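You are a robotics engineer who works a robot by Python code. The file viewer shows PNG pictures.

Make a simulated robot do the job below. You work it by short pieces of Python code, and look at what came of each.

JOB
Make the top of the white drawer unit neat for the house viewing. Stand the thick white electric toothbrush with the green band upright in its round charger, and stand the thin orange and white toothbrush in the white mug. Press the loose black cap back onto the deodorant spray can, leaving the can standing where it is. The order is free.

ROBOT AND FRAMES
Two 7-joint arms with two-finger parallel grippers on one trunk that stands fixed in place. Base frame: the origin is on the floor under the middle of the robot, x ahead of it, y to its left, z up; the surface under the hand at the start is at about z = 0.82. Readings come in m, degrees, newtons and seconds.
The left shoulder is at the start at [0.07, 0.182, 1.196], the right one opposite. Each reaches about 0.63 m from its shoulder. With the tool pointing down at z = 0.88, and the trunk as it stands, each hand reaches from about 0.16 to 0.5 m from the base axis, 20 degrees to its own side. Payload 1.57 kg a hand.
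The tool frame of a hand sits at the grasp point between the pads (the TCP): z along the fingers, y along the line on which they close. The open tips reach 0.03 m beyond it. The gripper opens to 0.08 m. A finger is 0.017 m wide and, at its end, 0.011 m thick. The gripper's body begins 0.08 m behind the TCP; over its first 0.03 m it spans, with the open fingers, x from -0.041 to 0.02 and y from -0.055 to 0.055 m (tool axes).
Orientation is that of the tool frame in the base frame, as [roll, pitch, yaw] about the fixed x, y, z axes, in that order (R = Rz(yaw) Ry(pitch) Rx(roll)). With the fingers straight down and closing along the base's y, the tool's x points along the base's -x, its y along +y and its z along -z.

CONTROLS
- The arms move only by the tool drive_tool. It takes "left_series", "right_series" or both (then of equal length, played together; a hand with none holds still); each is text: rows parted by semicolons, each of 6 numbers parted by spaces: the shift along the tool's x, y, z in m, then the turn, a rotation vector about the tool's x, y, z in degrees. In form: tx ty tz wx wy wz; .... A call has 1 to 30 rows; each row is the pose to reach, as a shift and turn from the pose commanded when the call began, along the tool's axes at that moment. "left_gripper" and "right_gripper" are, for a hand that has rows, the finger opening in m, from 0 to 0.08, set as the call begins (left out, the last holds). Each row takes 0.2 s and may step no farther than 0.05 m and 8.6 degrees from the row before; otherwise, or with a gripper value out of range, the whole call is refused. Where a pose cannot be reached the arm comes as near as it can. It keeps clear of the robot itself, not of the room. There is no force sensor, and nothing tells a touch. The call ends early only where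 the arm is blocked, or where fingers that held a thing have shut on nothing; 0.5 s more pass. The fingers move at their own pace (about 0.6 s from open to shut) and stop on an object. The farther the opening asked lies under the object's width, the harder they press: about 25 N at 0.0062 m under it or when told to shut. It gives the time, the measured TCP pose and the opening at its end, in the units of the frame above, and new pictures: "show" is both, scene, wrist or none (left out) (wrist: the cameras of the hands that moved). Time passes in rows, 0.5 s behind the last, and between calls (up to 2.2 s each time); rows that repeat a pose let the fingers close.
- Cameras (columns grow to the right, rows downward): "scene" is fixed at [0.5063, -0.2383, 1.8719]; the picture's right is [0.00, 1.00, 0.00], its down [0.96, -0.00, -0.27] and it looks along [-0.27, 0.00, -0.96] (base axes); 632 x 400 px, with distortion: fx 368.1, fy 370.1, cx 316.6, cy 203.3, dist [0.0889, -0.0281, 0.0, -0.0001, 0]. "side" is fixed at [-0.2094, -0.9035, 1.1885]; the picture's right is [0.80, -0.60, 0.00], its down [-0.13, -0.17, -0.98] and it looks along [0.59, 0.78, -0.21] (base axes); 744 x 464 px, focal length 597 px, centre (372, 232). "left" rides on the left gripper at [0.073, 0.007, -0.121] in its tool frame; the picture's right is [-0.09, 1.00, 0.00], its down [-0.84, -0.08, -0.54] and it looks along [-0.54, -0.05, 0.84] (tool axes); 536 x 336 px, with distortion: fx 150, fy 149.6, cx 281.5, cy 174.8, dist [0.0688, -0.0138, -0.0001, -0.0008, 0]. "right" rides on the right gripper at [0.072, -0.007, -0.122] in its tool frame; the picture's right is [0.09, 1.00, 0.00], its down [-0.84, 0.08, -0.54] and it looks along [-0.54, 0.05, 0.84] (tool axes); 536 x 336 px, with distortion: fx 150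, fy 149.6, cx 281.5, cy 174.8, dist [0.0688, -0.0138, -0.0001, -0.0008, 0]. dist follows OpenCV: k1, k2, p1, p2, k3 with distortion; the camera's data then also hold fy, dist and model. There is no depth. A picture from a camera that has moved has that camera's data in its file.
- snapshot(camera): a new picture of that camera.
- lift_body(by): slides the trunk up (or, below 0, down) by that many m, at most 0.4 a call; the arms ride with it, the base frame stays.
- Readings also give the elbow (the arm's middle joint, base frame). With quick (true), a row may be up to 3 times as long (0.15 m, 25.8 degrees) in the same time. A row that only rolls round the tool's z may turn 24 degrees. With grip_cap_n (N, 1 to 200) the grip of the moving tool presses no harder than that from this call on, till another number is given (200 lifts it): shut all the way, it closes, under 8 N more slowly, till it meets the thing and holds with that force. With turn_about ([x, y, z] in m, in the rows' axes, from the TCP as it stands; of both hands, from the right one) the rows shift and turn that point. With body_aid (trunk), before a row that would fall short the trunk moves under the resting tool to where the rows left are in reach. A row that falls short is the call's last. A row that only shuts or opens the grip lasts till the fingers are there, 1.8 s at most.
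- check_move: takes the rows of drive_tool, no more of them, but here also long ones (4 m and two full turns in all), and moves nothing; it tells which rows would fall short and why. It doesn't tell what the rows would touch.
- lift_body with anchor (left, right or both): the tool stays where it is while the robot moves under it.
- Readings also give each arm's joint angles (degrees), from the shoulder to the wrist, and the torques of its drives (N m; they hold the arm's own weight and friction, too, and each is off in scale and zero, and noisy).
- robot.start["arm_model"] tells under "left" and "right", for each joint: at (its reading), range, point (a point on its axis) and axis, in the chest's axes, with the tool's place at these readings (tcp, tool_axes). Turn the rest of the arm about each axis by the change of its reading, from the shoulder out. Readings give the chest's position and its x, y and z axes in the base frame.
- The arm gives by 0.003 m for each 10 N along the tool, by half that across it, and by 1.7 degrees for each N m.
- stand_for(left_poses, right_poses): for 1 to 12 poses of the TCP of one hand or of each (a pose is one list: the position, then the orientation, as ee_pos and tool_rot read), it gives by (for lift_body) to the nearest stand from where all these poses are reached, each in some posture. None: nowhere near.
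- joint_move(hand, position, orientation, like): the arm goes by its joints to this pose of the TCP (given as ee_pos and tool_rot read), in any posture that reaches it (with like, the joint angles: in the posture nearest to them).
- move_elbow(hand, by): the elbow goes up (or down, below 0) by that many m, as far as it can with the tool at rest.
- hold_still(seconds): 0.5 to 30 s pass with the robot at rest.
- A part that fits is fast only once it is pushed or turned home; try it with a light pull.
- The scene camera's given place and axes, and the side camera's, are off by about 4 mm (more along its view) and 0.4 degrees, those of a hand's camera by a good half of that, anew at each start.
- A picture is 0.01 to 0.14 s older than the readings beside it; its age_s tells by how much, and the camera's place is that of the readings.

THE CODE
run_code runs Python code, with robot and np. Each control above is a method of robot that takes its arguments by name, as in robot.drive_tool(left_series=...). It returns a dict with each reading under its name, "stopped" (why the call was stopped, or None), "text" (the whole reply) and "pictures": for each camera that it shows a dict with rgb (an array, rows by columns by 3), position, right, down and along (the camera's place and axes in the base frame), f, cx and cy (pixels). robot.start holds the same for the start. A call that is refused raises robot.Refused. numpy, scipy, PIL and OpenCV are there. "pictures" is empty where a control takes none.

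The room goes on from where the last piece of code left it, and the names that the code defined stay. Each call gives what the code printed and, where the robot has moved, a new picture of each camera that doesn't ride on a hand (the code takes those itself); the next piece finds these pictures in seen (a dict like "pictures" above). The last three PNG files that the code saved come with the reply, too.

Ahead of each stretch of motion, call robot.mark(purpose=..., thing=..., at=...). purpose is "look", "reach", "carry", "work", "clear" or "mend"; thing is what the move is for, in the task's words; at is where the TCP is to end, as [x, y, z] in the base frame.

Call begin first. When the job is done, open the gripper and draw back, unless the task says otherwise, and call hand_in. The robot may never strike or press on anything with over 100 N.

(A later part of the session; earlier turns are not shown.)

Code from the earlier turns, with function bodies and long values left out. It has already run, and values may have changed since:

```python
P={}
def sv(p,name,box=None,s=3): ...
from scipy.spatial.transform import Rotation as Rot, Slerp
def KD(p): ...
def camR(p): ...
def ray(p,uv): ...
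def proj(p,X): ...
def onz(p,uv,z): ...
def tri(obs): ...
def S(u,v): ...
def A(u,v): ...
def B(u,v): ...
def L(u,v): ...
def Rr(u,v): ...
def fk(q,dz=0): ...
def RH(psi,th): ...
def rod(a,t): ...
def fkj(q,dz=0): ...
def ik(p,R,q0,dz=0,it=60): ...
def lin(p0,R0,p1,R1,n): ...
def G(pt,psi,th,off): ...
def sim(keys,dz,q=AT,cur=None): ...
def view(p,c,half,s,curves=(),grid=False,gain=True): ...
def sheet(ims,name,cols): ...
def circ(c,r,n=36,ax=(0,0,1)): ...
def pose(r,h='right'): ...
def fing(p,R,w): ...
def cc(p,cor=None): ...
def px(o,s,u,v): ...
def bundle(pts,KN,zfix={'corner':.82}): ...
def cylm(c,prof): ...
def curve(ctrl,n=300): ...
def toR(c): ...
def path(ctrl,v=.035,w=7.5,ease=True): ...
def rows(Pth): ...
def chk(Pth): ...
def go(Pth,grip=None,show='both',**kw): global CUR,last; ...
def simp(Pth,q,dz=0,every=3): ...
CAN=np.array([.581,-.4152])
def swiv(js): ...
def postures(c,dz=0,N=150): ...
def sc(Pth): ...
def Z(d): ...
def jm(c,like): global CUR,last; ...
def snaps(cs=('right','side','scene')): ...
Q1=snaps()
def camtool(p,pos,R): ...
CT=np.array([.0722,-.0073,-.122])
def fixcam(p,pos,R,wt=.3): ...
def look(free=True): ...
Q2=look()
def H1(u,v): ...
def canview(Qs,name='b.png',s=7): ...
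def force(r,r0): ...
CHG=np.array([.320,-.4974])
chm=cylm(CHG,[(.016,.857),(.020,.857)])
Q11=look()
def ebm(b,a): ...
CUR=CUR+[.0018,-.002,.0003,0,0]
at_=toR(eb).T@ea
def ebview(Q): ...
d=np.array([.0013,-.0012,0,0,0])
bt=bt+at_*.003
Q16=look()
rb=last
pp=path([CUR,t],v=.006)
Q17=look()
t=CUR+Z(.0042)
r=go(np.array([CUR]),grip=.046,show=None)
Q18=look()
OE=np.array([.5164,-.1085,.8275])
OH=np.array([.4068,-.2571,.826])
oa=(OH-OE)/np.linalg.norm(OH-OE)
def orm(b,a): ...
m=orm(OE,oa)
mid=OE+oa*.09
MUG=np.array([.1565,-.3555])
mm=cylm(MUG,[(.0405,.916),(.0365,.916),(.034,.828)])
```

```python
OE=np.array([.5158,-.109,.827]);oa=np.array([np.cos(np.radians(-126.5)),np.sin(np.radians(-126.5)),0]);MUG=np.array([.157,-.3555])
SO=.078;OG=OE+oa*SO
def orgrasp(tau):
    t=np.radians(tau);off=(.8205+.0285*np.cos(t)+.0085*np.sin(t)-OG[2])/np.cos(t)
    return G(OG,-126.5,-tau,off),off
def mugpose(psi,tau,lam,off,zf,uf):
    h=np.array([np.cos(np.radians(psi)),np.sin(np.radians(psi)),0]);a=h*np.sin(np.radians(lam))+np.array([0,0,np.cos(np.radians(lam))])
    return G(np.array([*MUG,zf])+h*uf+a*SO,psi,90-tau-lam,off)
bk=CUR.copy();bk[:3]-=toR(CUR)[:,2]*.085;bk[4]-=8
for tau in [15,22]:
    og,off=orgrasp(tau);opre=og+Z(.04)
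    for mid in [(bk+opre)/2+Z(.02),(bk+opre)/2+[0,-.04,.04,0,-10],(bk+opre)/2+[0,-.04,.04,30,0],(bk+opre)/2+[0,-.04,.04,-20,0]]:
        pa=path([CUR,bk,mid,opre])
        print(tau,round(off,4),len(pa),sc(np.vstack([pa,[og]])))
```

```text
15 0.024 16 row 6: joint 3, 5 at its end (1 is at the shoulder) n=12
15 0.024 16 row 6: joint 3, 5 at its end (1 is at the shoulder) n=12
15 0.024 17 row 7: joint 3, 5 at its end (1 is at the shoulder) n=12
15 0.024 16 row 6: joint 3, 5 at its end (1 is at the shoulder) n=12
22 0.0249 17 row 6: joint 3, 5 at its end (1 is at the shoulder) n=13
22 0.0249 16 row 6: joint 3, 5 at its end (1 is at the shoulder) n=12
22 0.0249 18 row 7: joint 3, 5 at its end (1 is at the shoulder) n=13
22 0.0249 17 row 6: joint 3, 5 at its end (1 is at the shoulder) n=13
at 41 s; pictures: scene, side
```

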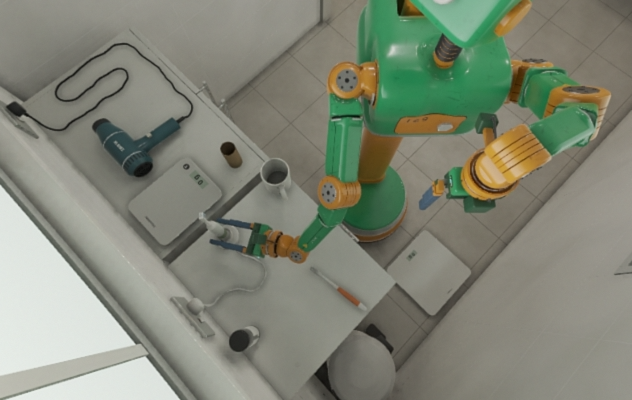

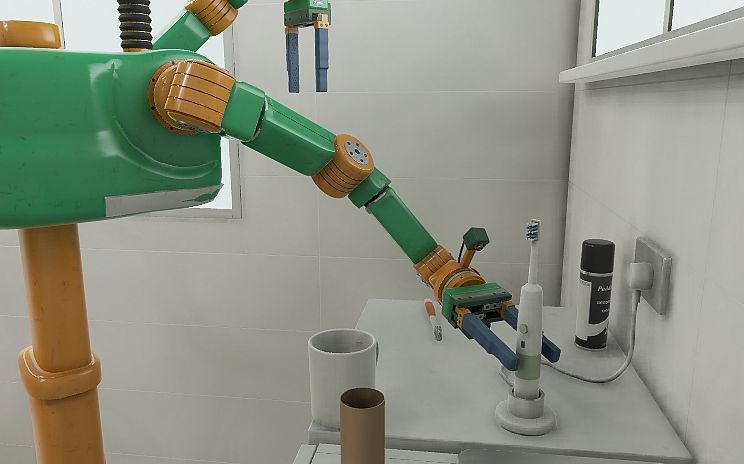

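```python
qn=np.array(last['right_joint angles'])
og,off=orgrasp(18);opre=og+Z(.06)
print('or');po=postures(opre,N=80)
for psi in [-130,-160,-190]:
    print('mug',psi);postures(mugpose(psi,18,22,off,.88,-.01),N=60)
bk=CUR.copy();bk[:3]-=toR(CUR)[:,2]*.07;bk[4]-=8
qb=simp(path([CUR,bk]),qn)
qo,e,js=ik(opre[:3],toR(opre),[88,-4,138,60,99,54,49]);print(qo,e)
for s in np.linspace(0,1,9):
    p_,R_,js,_=fkj(qb+(qo-qb)*s);print(p_.round(3),R_[:,2].round(2),(p_+R_@CT).round(3))
```

```text
or
  sw -143 [ 104  -13  146   72 -105  -52 -105] [ 0.287 -0.147  1.232]
  sw  -57 [ 58 -22  56  72 -37 -98 -90] [ 0.257 -0.119  1.095]
  sw  -25 [  46   -9   27   72   -8 -105  -72] [ 0.243 -0.16   1.059]
  sw  -10 [  43   -1   14   72    6 -106  -62] [ 0.237 -0.186  1.051]
  sw   43 [ 47  28 -32  72  54 -89 -35] [ 0.232 -0.276  1.076]
  sw   54 [ 52  33 -44  72  62 -84 -31] [ 0.233 -0.29   1.091]
  sw   79 [ 67  41 -73  72  81 -70 -26] [ 0.24  -0.309  1.131]
  sw  123 [  97   36 -129   72  119  -44  -32] [ 0.26  -0.297  1.206]
  sw -139 [103 -14 142  72  78  54  74] [ 0.286 -0.142  1.227]
  sw -124 [ 97 -20 128  72  90  63  73] [ 0.284 -0.123  1.208]
  sw  -54 [ 56 -21  53  72 146  99  92] [ 0.256 -0.122  1.09 ]
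  sw    8 [  42   10   -1   72 -156  103  129] [ 0.233 -0.219  1.05 ]
  sw   36 [  45   25  -25   72 -132   93  143] [ 0.231 -0.265  1.068]
  sw   50 [  50   31  -39   72 -121   86  148] [ 0.233 -0.284  1.085]
  sw  134 [ 102   32 -141   72  -48   38  143] [ 0.266 -0.285  1.221]
mug -130
  sw  -22 [   9  -17   26  131  -82 -113 -123] [ 0.128 -0.128  0.99 ]
  sw  120 [ -65  116   30  131   86 -104   14] [ 0.178 -0.374  1.223]
  sw  155 [-52 146   3 131  98 -71  13] [ 0.23  -0.304  1.291]
  sw  -21 [  9 -16  26 131  98 114  57] [ 0.127 -0.13   0.99 ]
  sw  130 [ -58  124   19  131  -91   94 -165] [ 0.193 -0.359  1.247]
mug -160
  sw -131 [ 107  -11  135  110 -163  -50  -60] [ 0.286 -0.156  1.243]
  sw  -52 [  45  -22   63  110 -103 -100 -105] [ 0.229 -0.12   1.054]
  sw  -43 [  38  -18   55  110  -98 -108 -106] [ 0.215 -0.133  1.036]
  sw  118 [ 115   70 -146  110  100 -105   14] [ 0.16  -0.383  1.216]
  sw  164 [-52 146  -7 110 127 -69  -1] [ 0.227 -0.308  1.289]
  sw -108 [ 92 -22 117 110  41  60  99] [ 0.283 -0.12   1.192]
  sw  -53 [ 45 -22  63 110  77 100  75] [ 0.229 -0.12   1.056]
  sw  -36 [ 34 -14  49 110  85 114  73] [ 0.205 -0.145  1.024]
  sw  120 [ -63  112   30  110  -79  103 -166] [ 0.163 -0.381  1.22 ]
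  sw  140 [ -52  127    8  110  -68   87 -171] [ 0.192 -0.355  1.26 ]
mug -190
  sw -179 [-57 146 -21  90 158 -73 -14] [ 0.233 -0.311  1.274]
  sw -121 [  98    3  124   90 -149  -76  -57] [ 0.29  -0.214  1.212]
  sw  -82 [  72   -5   94   90 -121  -97  -77] [ 0.282 -0.185  1.128]
  sw  -56 [  55   -3   74   90 -106 -114  -85] [ 0.256 -0.191  1.075]
  sw  118 [ 115   76 -146   90  113 -106   17] [ 0.141 -0.391  1.207]
  sw  151 [-51 126  -3  90 134 -86   5] [ 0.186 -0.36   1.258]
  sw  167 [-54 137 -13  90 146 -78  -4] [ 0.211 -0.336  1.271]
  sw -179 [-57 146 -21  90 -23  73 166] [ 0.232 -0.312  1.274]
  sw -147 [111  15 140  90   8  70 141] [ 0.273 -0.253  1.253]
  sw -113 [ 93   1 118  90  37  80 118] [ 0.291 -0.205  1.196]
  sw -103 [ 87  -2 111  90  44  84 112] [ 0.291 -0.195  1.175]
  sw  -56 [ 55  -3  74  90  74 114  95] [ 0.256 -0.191  1.075]
  sw  118 [ 115   76 -146   90  -68  106 -163] [ 0.141 -0.391  1.207]
  sw  175 [-55 142 -17  90 -28  75 170] [ 0.223 -0.323  1.273]
0 [   0.328   -0.473    0.911 -104.      76.578] [ 71  -4 137  53 145 -56 -39] e 0.0000 elb [ 0.275 -0.183  1.109] wr [ 0.377 -0.274  0.96 ]
3 [   0.341   -0.418    0.923 -104.      70.   ] [ 82 -14 141  66 148 -54 -40] e 0.0000 elb [ 0.284 -0.145  1.148] wr [ 0.389 -0.226  0.995]
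[ 99.3147 -18.3516 133.4263  71.7104  86.1285  59.4581  73.0545] 1.2177995848548122e-05
[ 0.341 -0.418  0.923] [-0.23 -0.91 -0.34] [ 0.37  -0.332  1.033]
[ 0.402 -0.416  0.916] [ 0.03 -0.9  -0.44] [ 0.386 -0.338  1.034]
[ 0.456 -0.397  0.911] [ 0.26 -0.81 -0.53] [ 0.403 -0.341  1.03 ]
[ 0.499 -0.366  0.907] [ 0.43 -0.66 -0.62] [ 0.421 -0.34   1.023]
[ 0.525 -0.326  0.903] [ 0.54 -0.47 -0.7 ] [ 0.436 -0.333  1.013]
[ 0.534 -0.283  0.9  ] [ 0.56 -0.26 -0.79] [ 0.445 -0.32   1.003]
[ 0.526 -0.241  0.898] [ 0.5  -0.06 -0.86] [ 0.443 -0.303  0.996]
[ 0.501 -0.205  0.901] [ 0.37  0.11 -0.92] [ 0.43  -0.285  0.995]
[ 0.465 -0.178  0.91 ] [ 0.18  0.25 -0.95] [ 0.408 -0.268  1.004]
at 41 s; pictures: none, as the robot has not moved
```

```python
tau=18;og,off=orgrasp(tau);opre=og+Z(.04)
bk=CUR.copy();bk[:3]-=toR(CUR)[:,2]*.08;bk[4]-=8
def dispath(Pth):
    best=[9,9]
    for c in Pth:
        F_=np.vstack([fing(c[:3],toR(c),.046),c[:3]+toR(c)@CT])
        best=[min(best[0],np.linalg.norm(F_[:,:2]-CHG,axis=1).min()-.014),min(best[1],np.linalg.norm(F_[:,:2]-CAN,axis=1).min()-.023)]
    return np.round(best,3)
cands={}
for k,(m1,m2) in enumerate([([.37,-.38,.94,-75,48],[.41,-.32,.94,-75,25]),([.39,-.37,.93,-65,48],[.43,-.31,.93,-70,25]),([.36,-.38,.95,-80,45],[.39,-.32,.95,-85,20]),([.36,-.40,.95,-75,45],[.39,-.34,.95,-75,22])]):
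    pa=path([CUR,bk,m1,m2,opre]);cands[k]=pa
    print(k,len(pa),dispath(pa),sc(np.vstack([pa,[og]])))
```

```text
0 20 [0.007 0.136] row 9: joint 2, 3, 5 at its end (1 is at the shoulder) n=13
1 21 [0.007 0.123] row 9: joint 2, 3 at its end (1 is at the shoulder) n=14
2 19 [0.007 0.151] row 8: joint 3, 5 at its end (1 is at the shoulder) n=13
3 20 [0.007 0.144] row 9: joint 3 at its end (1 is at the shoulder) n=13
at 41 s; pictures: scene, side
```

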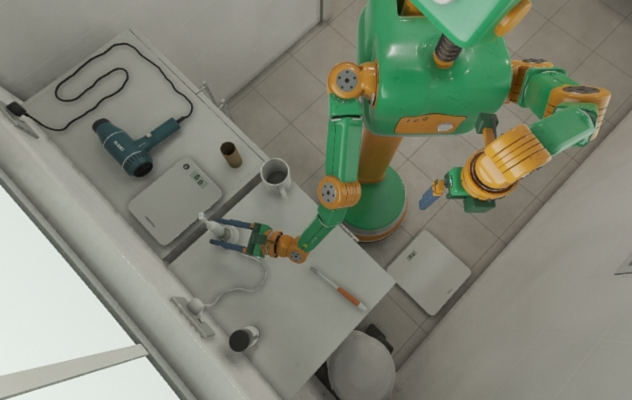

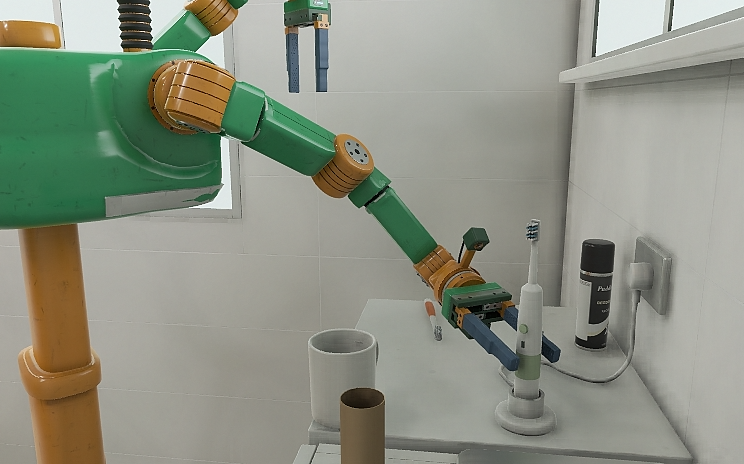

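```python
def toC(p,R):
    a=Rot.from_matrix(R@np.diag([1,-1,-1.])).as_euler('ZXY',degrees=True);return np.r_[p,a[0],-a[2],a[1]]
def six(c): return np.r_[c,0] if len(c)==5 else np.array(c)
def jpath(qs,c0,c1,v=.033,w=7.3):
    qq=curve(qs,40);C=np.array([toC(*fkj(q)[:2]) for q in qq]);C[:,3]=np.unwrap(C[:,3],period=360)
    s=np.linspace(0,1,len(C))[:,None];C=C+(1-s)*(six(c0)-C[0])+s*(six(c1)-C[-1])
    return path(C,v=v,w=w)
qo,e,js=ik(opre[:3],toR(opre),[96,-13,138,68,86,56,70]);print(qo,e)
for k,(q1_,q2_) in enumerate([([84,-14,138,68,145,-52,-40],[95,-14,138,76,120,-10,0]),([85,-13,138,70,145,-50,-40],[97,-12,138,82,115,-10,0]),([86,-13,138,72,145,-50,-40],[99,-12,138,88,110,-5,0])]):
    pa=jpath([qn,q1_,q2_,qo],CUR,opre);cands[k]=pa
    print(k,len(pa),dispath(pa),sc(np.vstack([pa,[six(og)]])))
    print([dispath([c])[0] for c in pa[:8]])
print(cands[1].round(3))
```

```text
[ 96.9482 -15.8709 137.0562  68.7986  84.5835  55.4225  72.9153] 1.3086430040056597e-05
0 21 [-0.004  0.022] OK
[np.float64(0.002), np.float64(-0.004), np.float64(0.013), np.float64(0.035), np.float64(0.057), np.float64(0.08), np.float64(0.103), np.float64(0.127)]
1 20 [-0.007  0.032] OK
[np.float64(0.002), np.float64(-0.007), np.float64(0.006), np.float64(0.026), np.float64(0.046), np.float64(0.068), np.float64(0.09), np.float64(0.114)]
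2 20 [-0.007  0.047] OK
[np.float64(0.003), np.float64(-0.007), np.float64(-0.0), np.float64(0.016), np.float64(0.034), np.float64(0.053), np.float64(0.074), np.float64(0.096)]
[[   0.332   -0.477    0.916 -103.576   76.672    0.473]
 [   0.348   -0.464    0.931 -101.654   73.979    2.73 ]
 [   0.371   -0.456    0.946  -98.067   70.645    7.548]
 [   0.39    -0.452    0.953  -94.875   67.385   12.636]
 [   0.409   -0.449    0.954  -92.441   63.588   17.649]
 [   0.426   -0.443    0.951  -91.052   58.972   22.41 ]
 [   0.444   -0.432    0.945  -90.779   53.521   26.802]
 [   0.46    -0.418    0.938  -91.686   47.178   30.648]
 [   0.474   -0.401    0.93   -93.815   39.91    33.722]
 [   0.486   -0.382    0.923  -97.089   31.809   35.77 ]
 [   0.496   -0.361    0.916 -101.253   23.155   36.555]
 [   0.503   -0.338    0.909 -105.875   14.423   35.915]
 [   0.507   -0.314    0.903 -110.449    6.172   33.805]
 [   0.507   -0.289    0.898 -114.561   -1.115   30.324]
 [   0.504   -0.265    0.894 -117.997   -7.141   25.672]
 [   0.499   -0.241    0.891 -120.743  -11.794   20.1  ]
 [   0.49    -0.219    0.889 -122.925  -15.079   13.861]
 [   0.479   -0.198    0.889 -124.738  -16.989    7.185]
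 [   0.47    -0.184    0.89  -125.92   -17.715    2.4  ]
 [   0.465   -0.178    0.89  -126.5    -18.       0.   ]]
at 41 s; pictures: scene, side
```

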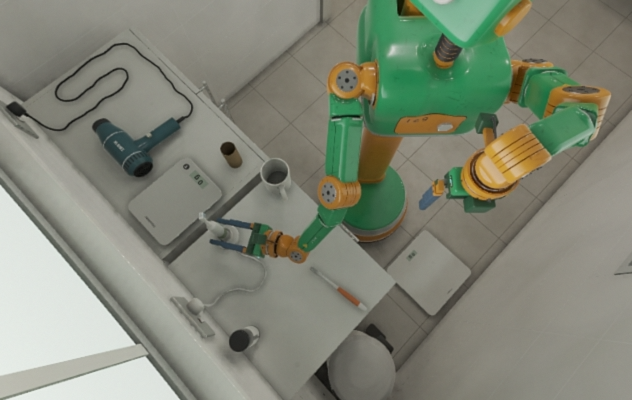

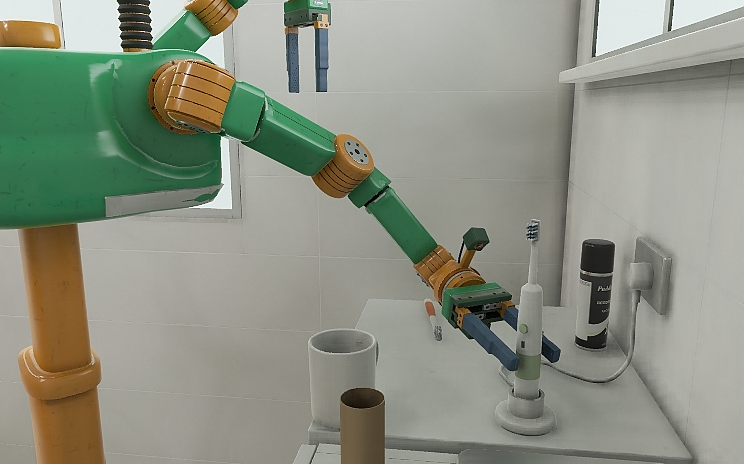

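```python
bk=CUR.copy();bk[:3]-=toR(CUR)[:,2]*.062;bk[2]+=.008;bk[4]-=5
qb,e,_=ik(bk[:3],toR(bk),qn);print(qb)
def jctrl(qs,c0,c1,n=12):
    qq=curve(qs,n);C=np.array([toC(*fkj(q)[:2]) for q in qq]);C[:,3]=np.unwrap(C[:,3],period=360)
    s=np.linspace(0,1,len(C))[:,None];return C+(1-s)*(six(c0)-C[0])+s*(six(c1)-C[-1])
for k,qm in enumerate([[100,-13,138,92,125,-18,-8],[103,-13,138,100,122,-15,-8],[104,-14,138,106,125,-15,-8]]):
    C=np.vstack([six(CUR),six((CUR+bk)/2),jctrl([qb,qm,qo],bk,opre)])
    pa=path(C,v=.033,w=7.3);cands[k]=pa
    print(k,len(pa),dispath(pa),sc(np.vstack([pa,[six(og)]])),[float(dispath([c])[0]) for c in pa[:6]])
print(cands[1].round(3))
for psi in [-160,-175,-190]:
    mu=mugpose(psi,tau,20,off,.935,-.002);md=mugpose(psi,tau,22,off,.832,-.022)
    tail=[og,og+Z(.05),(og+mu)/2+Z(.03),mu,(mu+md)/2,md]
    print(psi,sc(np.vstack([cands[1],[six(c) for c in tail]])))
```

```text
[ 80.3031 -13.2634 139.8553  64.6555 147.1637 -55.74   -39.5918]
0 21 [0.007 0.041] OK [0.007, 0.014, 0.028, 0.021, 0.024, 0.038]
1 20 [0.007 0.054] OK [0.007, 0.015, 0.026, 0.016, 0.018, 0.033]
2 20 [0.007 0.063] OK [0.007, 0.015, 0.026, 0.014, 0.013, 0.022]
[[   0.328   -0.472    0.913 -104.      76.988    0.   ]
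 [   0.334   -0.449    0.921 -104.      74.963    0.   ]
 [   0.346   -0.432    0.935 -102.654   72.096    2.769]
 [   0.36    -0.442    0.943  -99.896   69.428    8.702]
 [   0.375   -0.446    0.946  -97.774   65.74    14.205]
 [   0.391   -0.444    0.944  -96.492   61.201   19.295]
 [   0.407   -0.438    0.941  -96.162   55.846   23.924]
 [   0.423   -0.428    0.936  -96.881   49.642   27.979]
 [   0.438   -0.414    0.93   -98.699   42.553   31.254]
 [   0.452   -0.398    0.923 -101.518   34.686   33.594]
 [   0.464   -0.378    0.917 -105.178   26.224   34.75 ]
 [   0.474   -0.356    0.911 -109.277   17.56    34.545]
 [   0.482   -0.332    0.905 -113.44     9.172   32.924]
 [   0.487   -0.307    0.9   -117.181    1.558   29.885]
 [   0.489   -0.281    0.896 -120.291   -4.95    25.602]
 [   0.488   -0.254    0.893 -122.647  -10.136   20.257]
 [   0.483   -0.228    0.891 -124.262  -13.726   13.988]
 [   0.475   -0.203    0.89  -125.46   -16.115    7.244]
 [   0.468   -0.186    0.89  -126.171  -17.422    2.426]
 [   0.465   -0.178    0.89  -126.5    -18.       0.   ]]
-160 row 23: the arm would meet the robot's body n=2
-175 row 23: the arm would meet the robot's body n=1
-190 row 23: the arm would meet the robot's body n=1
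at 41 s; pictures: scene, side
```

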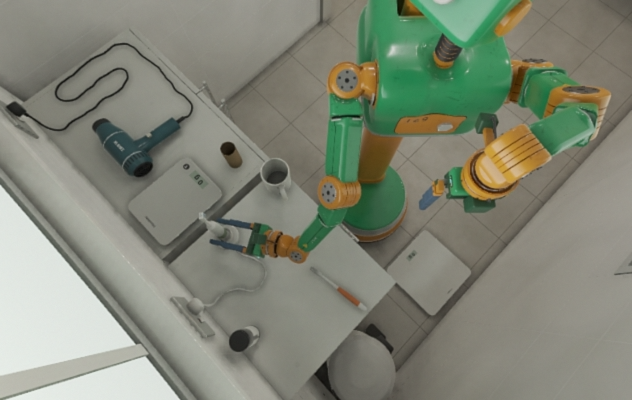

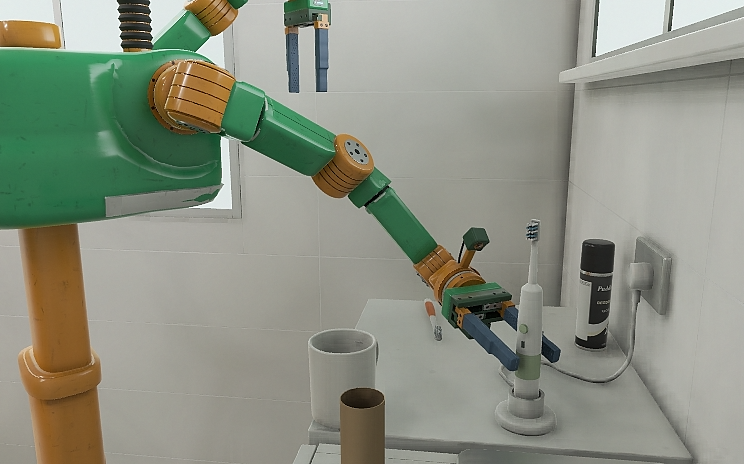

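```python
CUR=six(CUR)
def Z(d): return np.array([0,0,d,0,0,0.])
og=six(og);opre=six(opre)
for k,C in enumerate([[[.340,-.42,.925,-104,72,0],[.40,-.42,.938,-96,56,24],[.475,-.375,.915,-104,25,39],[.495,-.27,.893,-122,-9,27]],
                      [[.340,-.42,.925,-104,72,0],[.41,-.42,.938,-95,56,24],[.485,-.375,.915,-102,25,39],[.50,-.27,.893,-120,-9,27]]]):
    pa=path([CUR]+C+[opre],v=.033,w=7.3);cands[k]=pa
    print(k,len(pa),dispath(pa),sc(np.vstack([pa,[og]])),[float(dispath([c])[0]) for c in pa[:6]])
for psi in [-175,-190]:
    mu=six(mugpose(psi,tau,20,off,.935,-.002));md=six(mugpose(psi,tau,22,off,.832,-.022))
    pm=path([og,og+Z(.06),(og+mu)/2+[.02,-.07,.06,-5,0,0],mu])
    print(psi,len(pm),sc(np.vstack([cands[0],[og],pm[np.linspace(1,len(pm)-1,7).astype(int)],[md]])))
```

```text
0 19 [0.007 0.054] OK [0.007, 0.013, 0.032, 0.04, 0.046, 0.059]
1 20 [0.007 0.045] OK [0.007, 0.012, 0.03, 0.04, 0.046, 0.06]
-175 15 OK
-190 16 OK
at 41 s; pictures: scene, side
```

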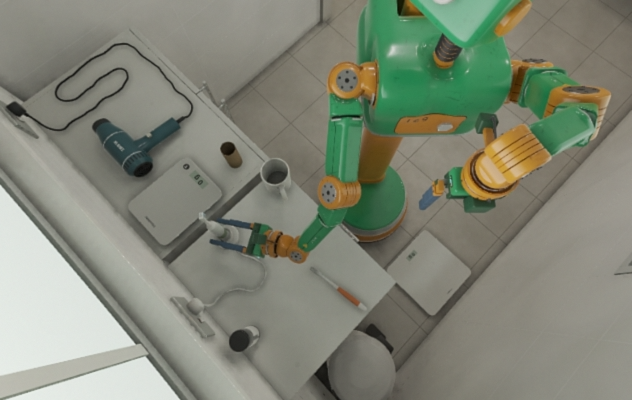

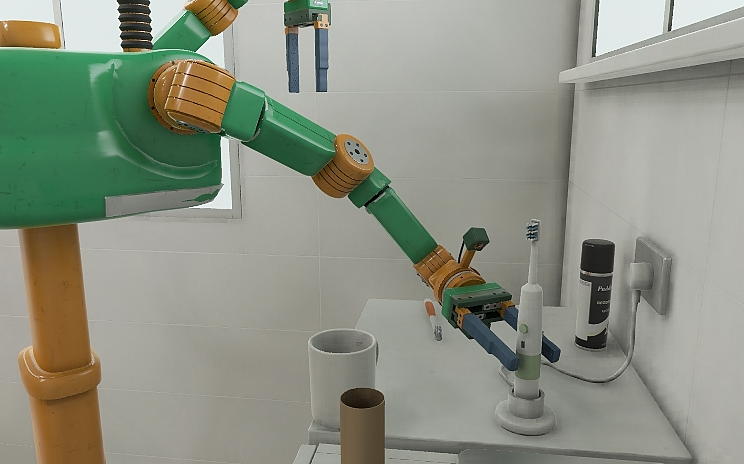

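```python
robot.mark(purpose='reach',thing='orange and white toothbrush',at=og[:3].tolist())
r=go(cands[0],show=None)
Q19=look();m=orm(OE,oa);fg=fing(*Q19['right']['tcp'],r['right_grip_width'])
view(cc(Q19['right']),(285,110),(80,110),5,m+[fg]).save('a.png')
view(cc(Q19['side']),(432,300),(50,50),10,m+[fg]).save('b.png')
```

```text
rows 19 stopped None pos [ 0.4648 -0.1778  0.8911] err mm [-0.1138 -0.0313  0.8682] rot err [-0.41 -0.05  0.01] grip 0.046
  q [98.0, -15.8, 138.8, 69.5, 83.2, 54.0, 73.0] tau [7.16, 0.47, -1.51, -1.81, 0.27, 0.14, -0.04] elbow [0.2866, -0.1375, 1.2092] chest [0.0028, -0.0016, 1.1959]
at 45 s; pictures: scene, side, a.png, b.png
```

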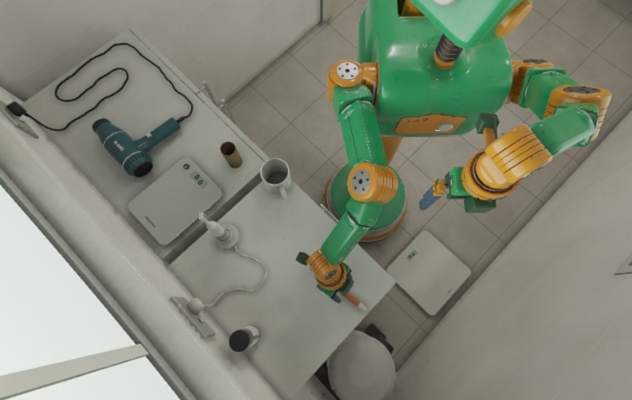

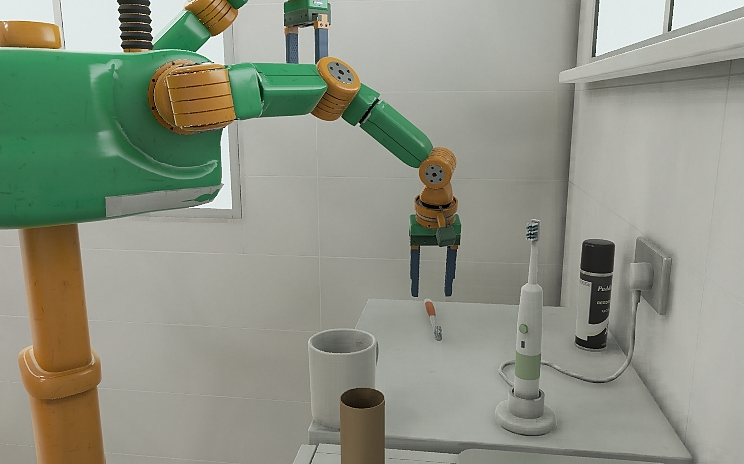

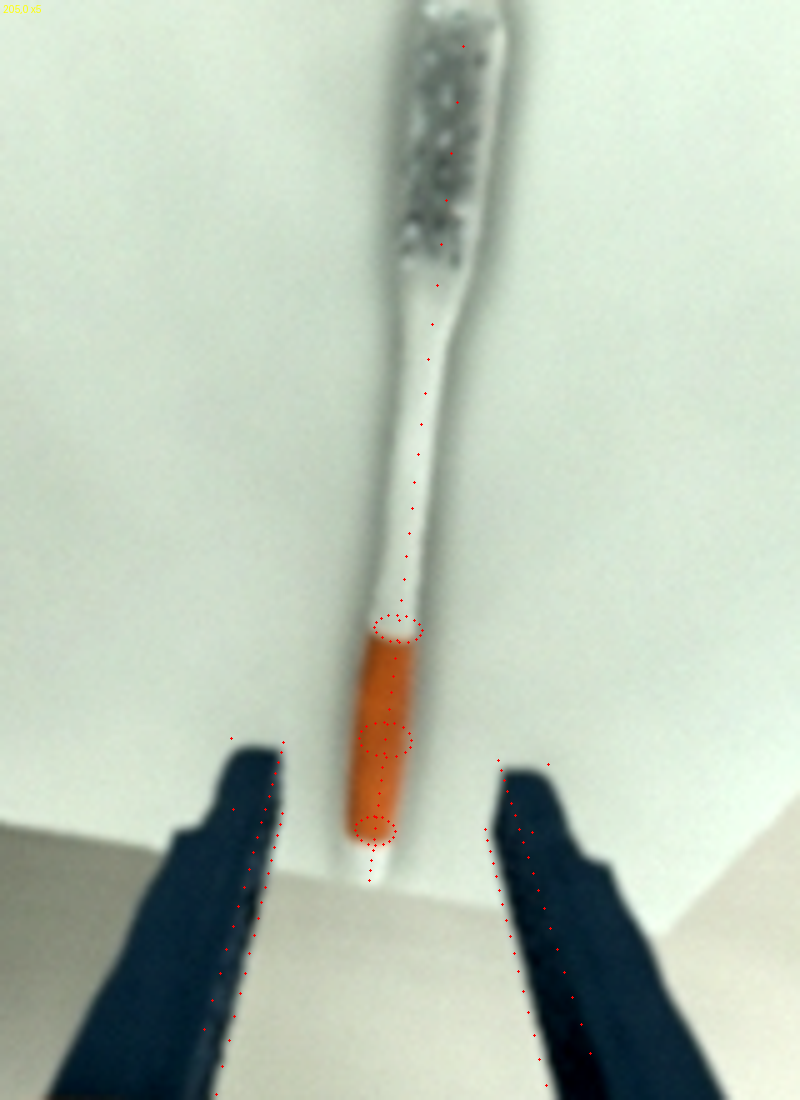

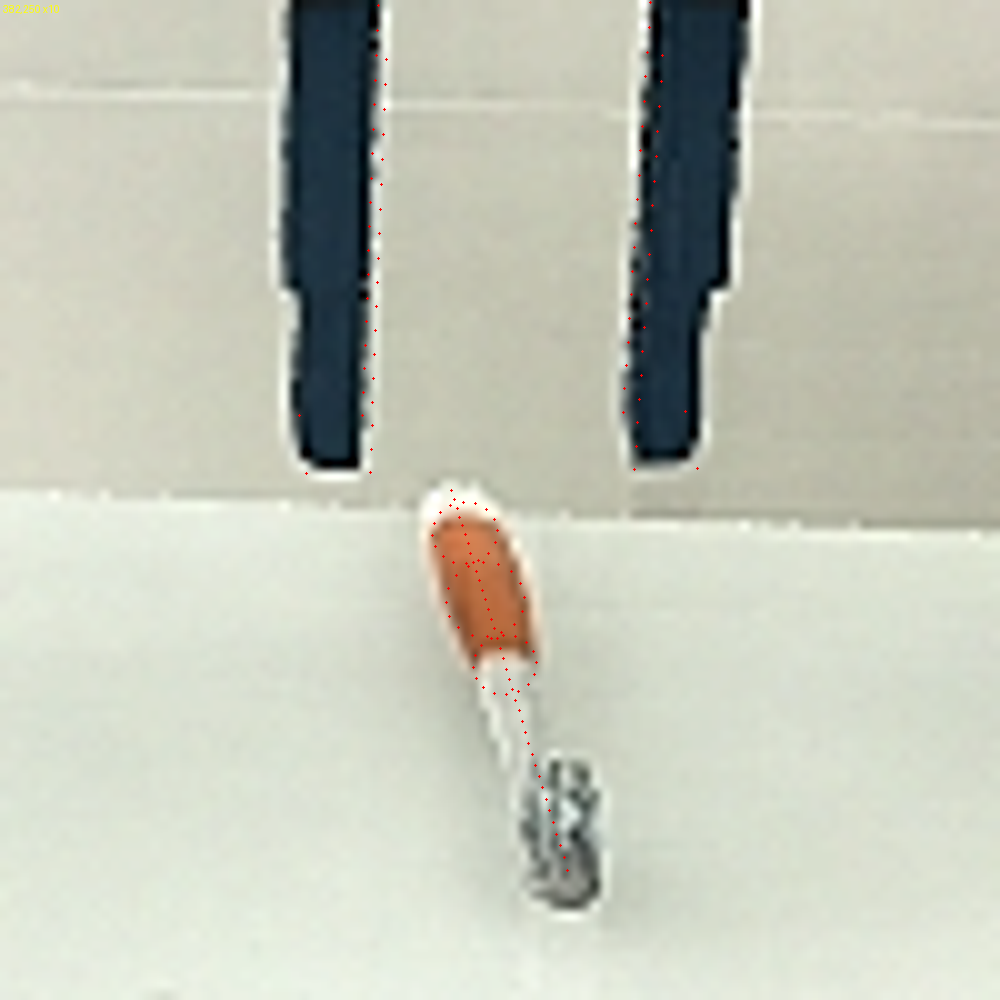

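```python
OE=OE+[.001,-.0007,0];OG=OE+oa*SO;og,off=orgrasp(tau);og=six(og)+Z(-.0004);rb=last
robot.mark(purpose='reach',thing='orange and white toothbrush',at=og[:3].tolist())
r=go(path([CUR,og],v=.016),grip=.03,show=None);f=force(r,rb);print(f,og)
Q20=look();m=orm(OE,oa);fg=fing(*Q20['right']['tcp'],r['right_grip_width'])
view(cc(Q20['right']),(285,150),(50,60),8,m+[fg]).save('a.png')
view(cc(Q20['side']),(432,310),(35,35),14,m+[fg]).save('b.png')
```

```text
rows 5 stopped None pos [ 0.4662 -0.1762  0.8516] err mm [0.2862 2.2687 1.7682] rot err [-0.43  0.08  0.14] grip 0.0299
  q [88.3, -13.9, 135.6, 60.2, 87.1, 52.7, 74.6] tau [5.58, 0.21, -1.11, -1.31, 0.08, 0.12, 0.04] elbow [0.286, -0.146, 1.1721] chest [0.0033, -0.0009, 1.1947]
[-0.3  0.4 -3.8] [   0.4659   -0.1785    0.8498 -126.5     -18.        0.    ]
at 47 s; pictures: scene, side, a.png, b.png
```

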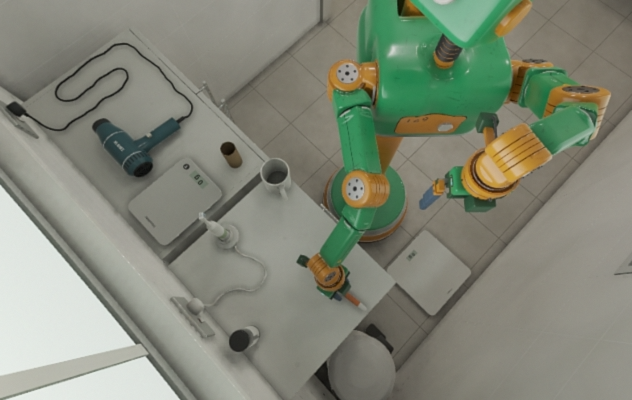

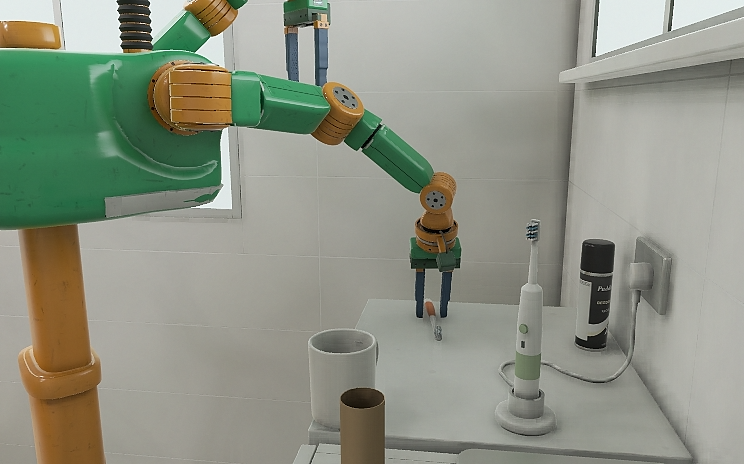

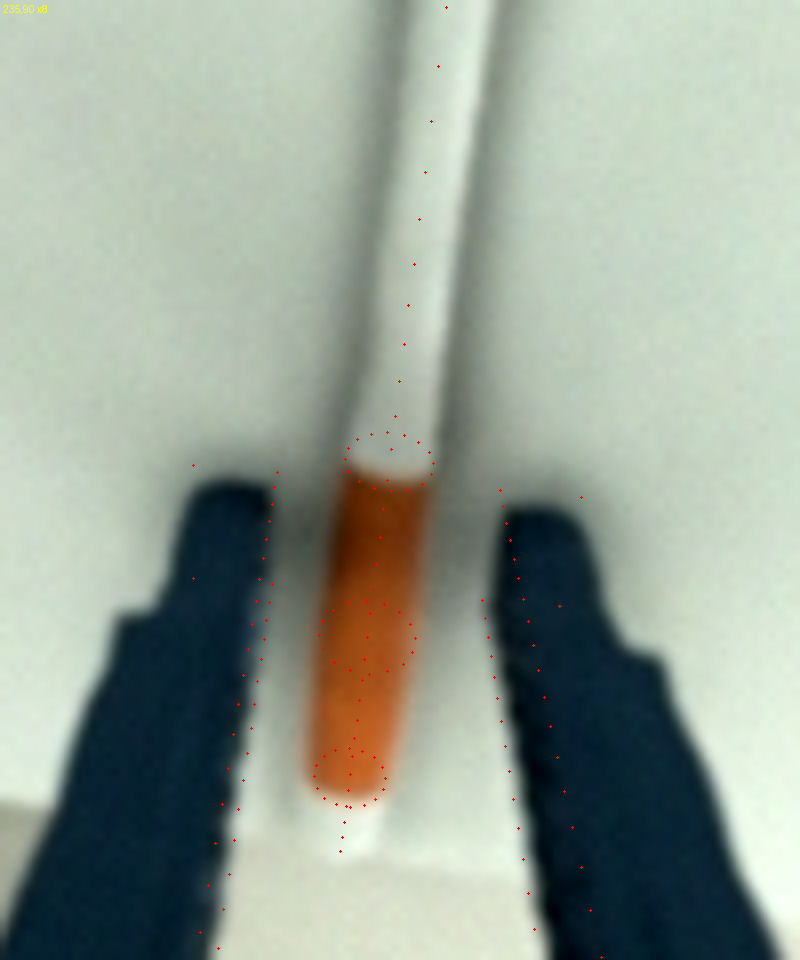

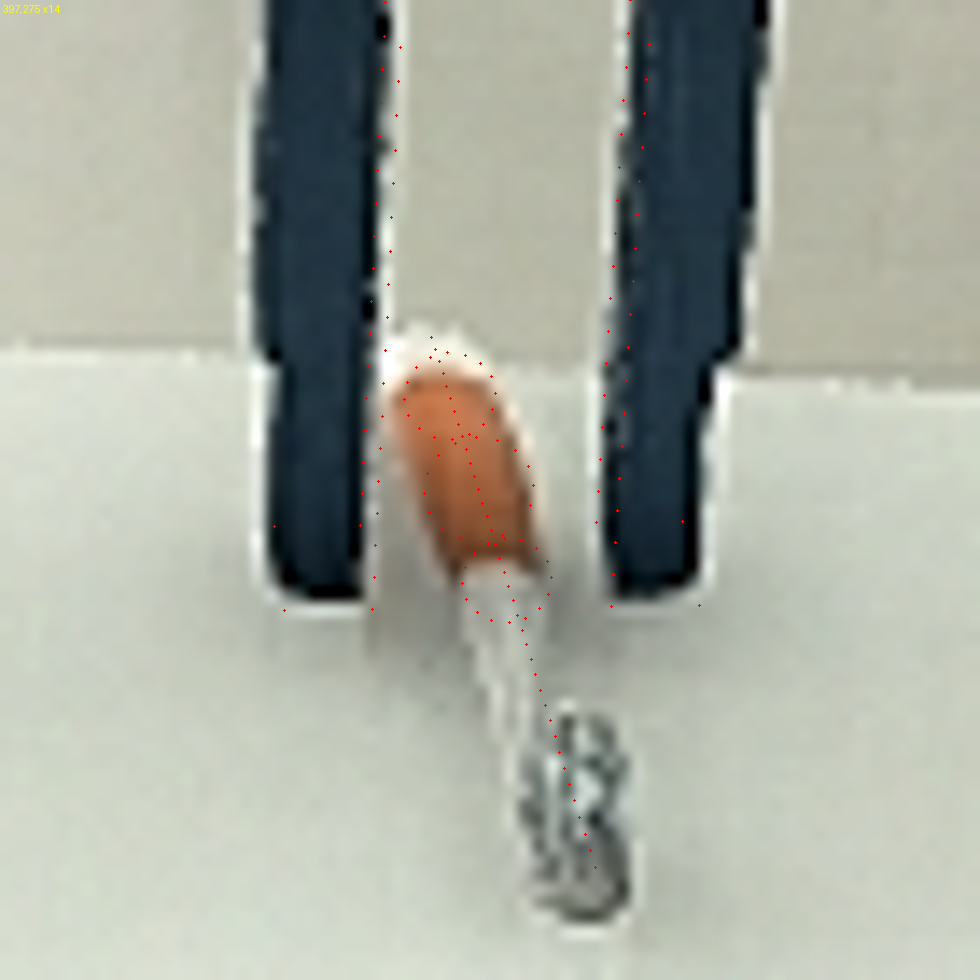

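```python
r=go(np.array([CUR+Z(.0009)]),grip=0.0,show=None);print(force(r,rb))
Q21=look();m=orm(OE,oa)
sheet([view(cc(Q['right']),(285,110),(60,110),5,m) for Q in (Q20,Q21)],'a.png',2)
view(cc(Q21['side']),(432,310),(35,35),14,m).save('b.png')
tp,R=Q21['right']['tcp'];ob=R.T@(OE-tp);oat=R.T@oa;print(ob,oat);ob[1]=0
PM=-180
mu=six(mugpose(PM,tau,20,off,.932,-.002));md=six(mugpose(PM,tau,22,off,.832,-.022))
pm=path([CUR,CUR+Z(.06),(og+mu)/2+[.02,-.065,.06,-7,0,0],mu],v=.03,w=6.5)
for c in pm:
    b=c[:3]+toR(c)@ob;a=toR(c)@oat;L_=np.vstack([b+np.outer(np.arange(0,.186,.005),a),c[:3]+toR(c)@CT,c[:3]-toR(c)[:,2]*.21])
    dm=np.hypot(np.maximum(np.linalg.norm(L_[:,:2]-MUG,axis=1)-.04,0),np.maximum(L_[:,2]-.916,0)).min()
    de=np.hypot(np.linalg.norm(L_[:,:2]-CHG,axis=1),np.maximum(L_[:,2]-1.07,0)).min()
    print(b.round(3),round(dm,3),round(de,3))
print(len(pm),sc(np.vstack([pm,[(mu+md)/2,md]])))
```

```text
rows 1 stopped None pos [ 0.4664 -0.176   0.8516] err mm [0.4862 2.4687 0.8682] rot err [-0.38  0.16  0.17] grip 0.0126
  q [88.3, -13.8, 135.6, 60.1, 87.0, 52.9, 74.6] tau [6.94, 0.21, -1.52, -0.88, 0.14, -0.15, -0.05] elbow [0.286, -0.146, 1.1721] chest [0.0024, -0.0016, 1.1961]
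[-1.7 -0.4  0.5]
[-0.0731 -0.001   0.0488] [ 0.9532  0.003  -0.3024]
[ 0.516 -0.111  0.838] 0.226 0.245
[ 0.512 -0.119  0.859] 0.217 0.24
[ 0.502 -0.137  0.877] 0.197 0.23
[ 0.489 -0.159  0.89 ] 0.173 0.212
[ 0.474 -0.184  0.899] 0.149 0.196
[ 0.456 -0.211  0.905] 0.129 0.181
[ 0.437 -0.237  0.909] 0.115 0.172
[ 0.414 -0.259  0.913] 0.108 0.169
[ 0.389 -0.279  0.916] 0.108 0.172
[ 0.361 -0.296  0.918] 0.105 0.175
[ 0.331 -0.311  0.92 ] 0.097 0.175
[ 0.299 -0.324  0.922] 0.082 0.174
[ 0.266 -0.335  0.924] 0.062 0.172
[ 0.232 -0.343  0.927] 0.036 0.178
[ 0.196 -0.35   0.929] 0.013 0.18
[ 0.171 -0.354  0.932] 0.016 0.169
[ 0.158 -0.356  0.933] 0.017 0.163
17 OK
at 47 s; pictures: scene, side, a.png, b.png
```

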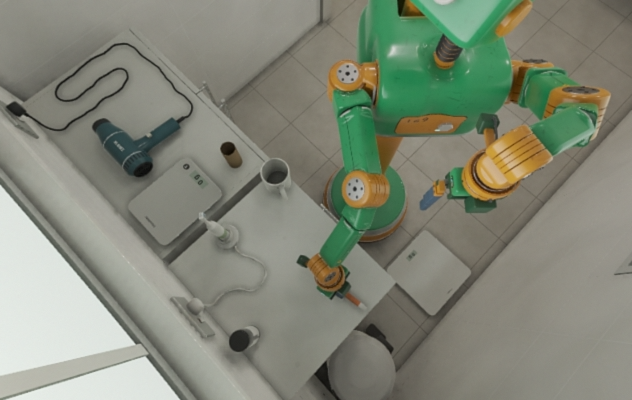

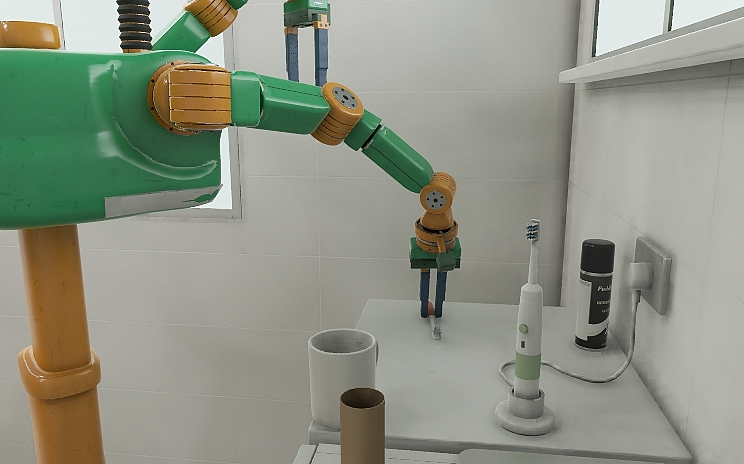

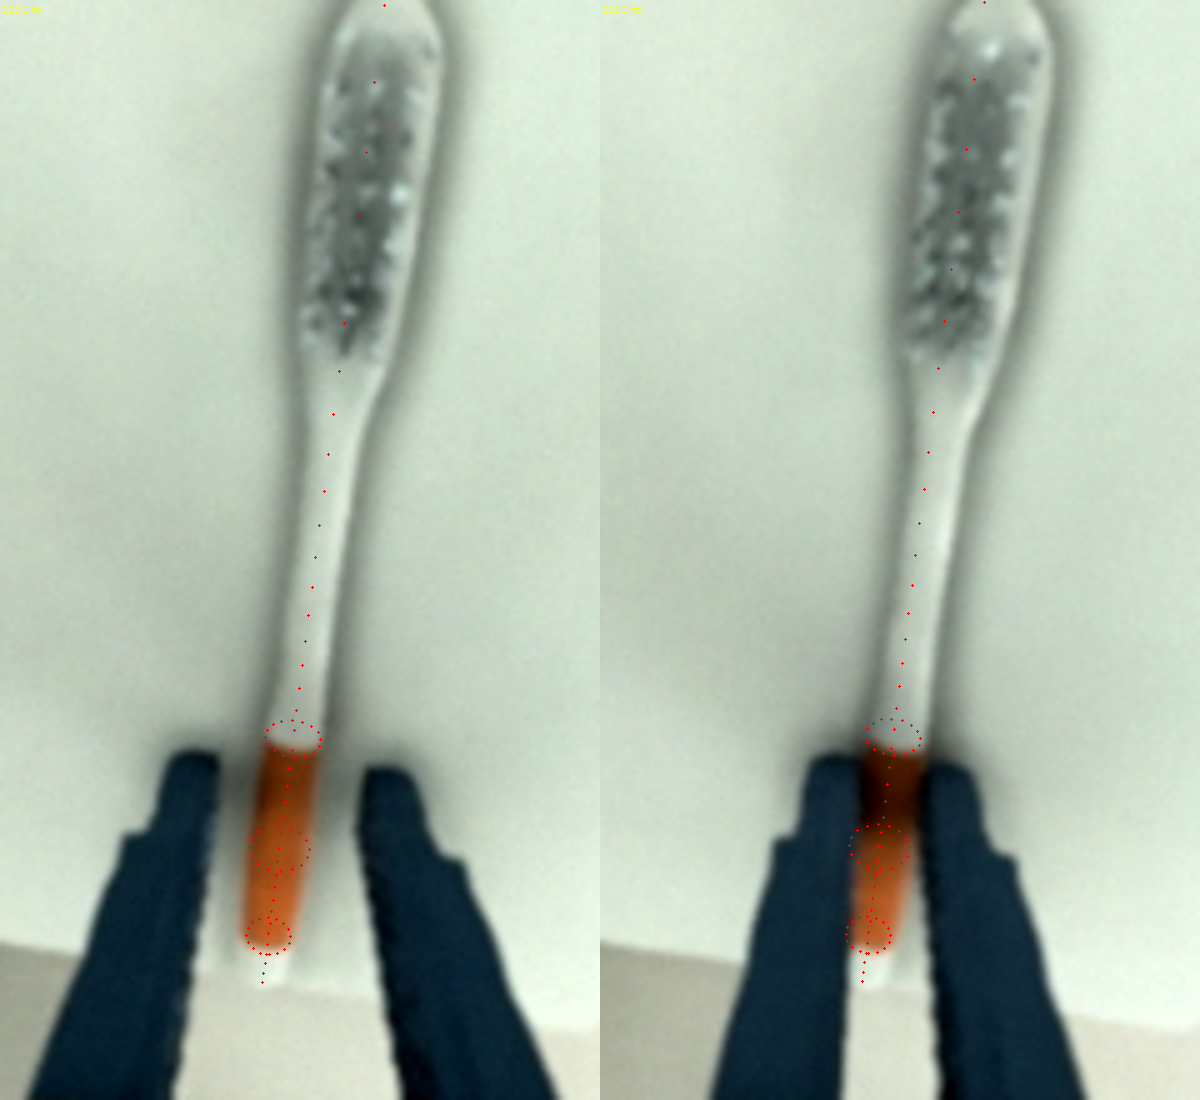

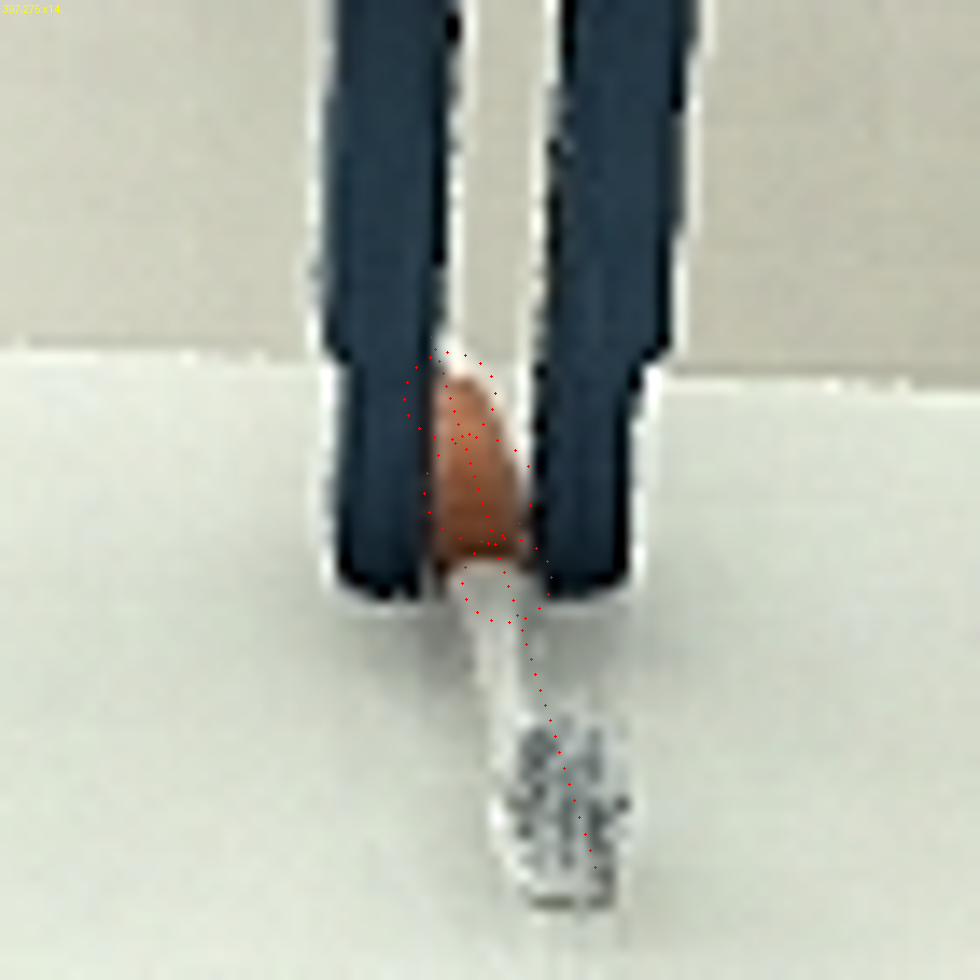

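```python
mu=six(mugpose(PM,tau,20,off,.934,-.002))
pm=path([CUR,CUR+Z(.06),(og+mu)/2+[.02,-.065,.075,-7,0,0],mu],v=.028,w=6.2)
s=sc(np.vstack([pm,[(mu+md)/2,md]]));print(s)
mm=cylm(MUG,[(.040,.9155),(.036,.9155),(.033,.827)])
def orview(Q):
    tp,R=Q['right']['tcp'];b=tp+R@ob;a=R@oat;m=orm(b,a);print(b,a)
    view(cc(Q['right']),(285,130),(70,125),4,m+mm).save('a.png')
    view(cc(Q['side']),(345,305),(90,130),4,m+mm).save('b.png')
    view(cc(Q['scene']),(275,165),(45,50),9,m+mm).save('c.png')
if s=='OK':
    robot.mark(purpose='carry',thing='orange and white toothbrush',at=md[:3].tolist())
    r=go(pm,show=None)
    Q22=look();orview(Q22)
```

```text
OK
rows 18 stopped None pos [ 0.1515 -0.353   1.0232] err mm [-0.0714  2.5     0.865 ] rot err [-0.06  0.1  -0.12] grip 0.0125
  q [94.9, -11.7, 106.3, 101.3, 35.4, 81.3, 103.6] tau [4.88, 0.42, -3.02, 0.31, -0.81, 0.1, -0.04] elbow [0.2891, -0.1616, 1.2085] chest [0.0028, -0.0021, 1.1959]
[ 0.1577 -0.3541  0.9353] [-0.3469  0.0047  0.9379]
at 51 s; pictures: scene, side, a.png, b.png, c.png
```

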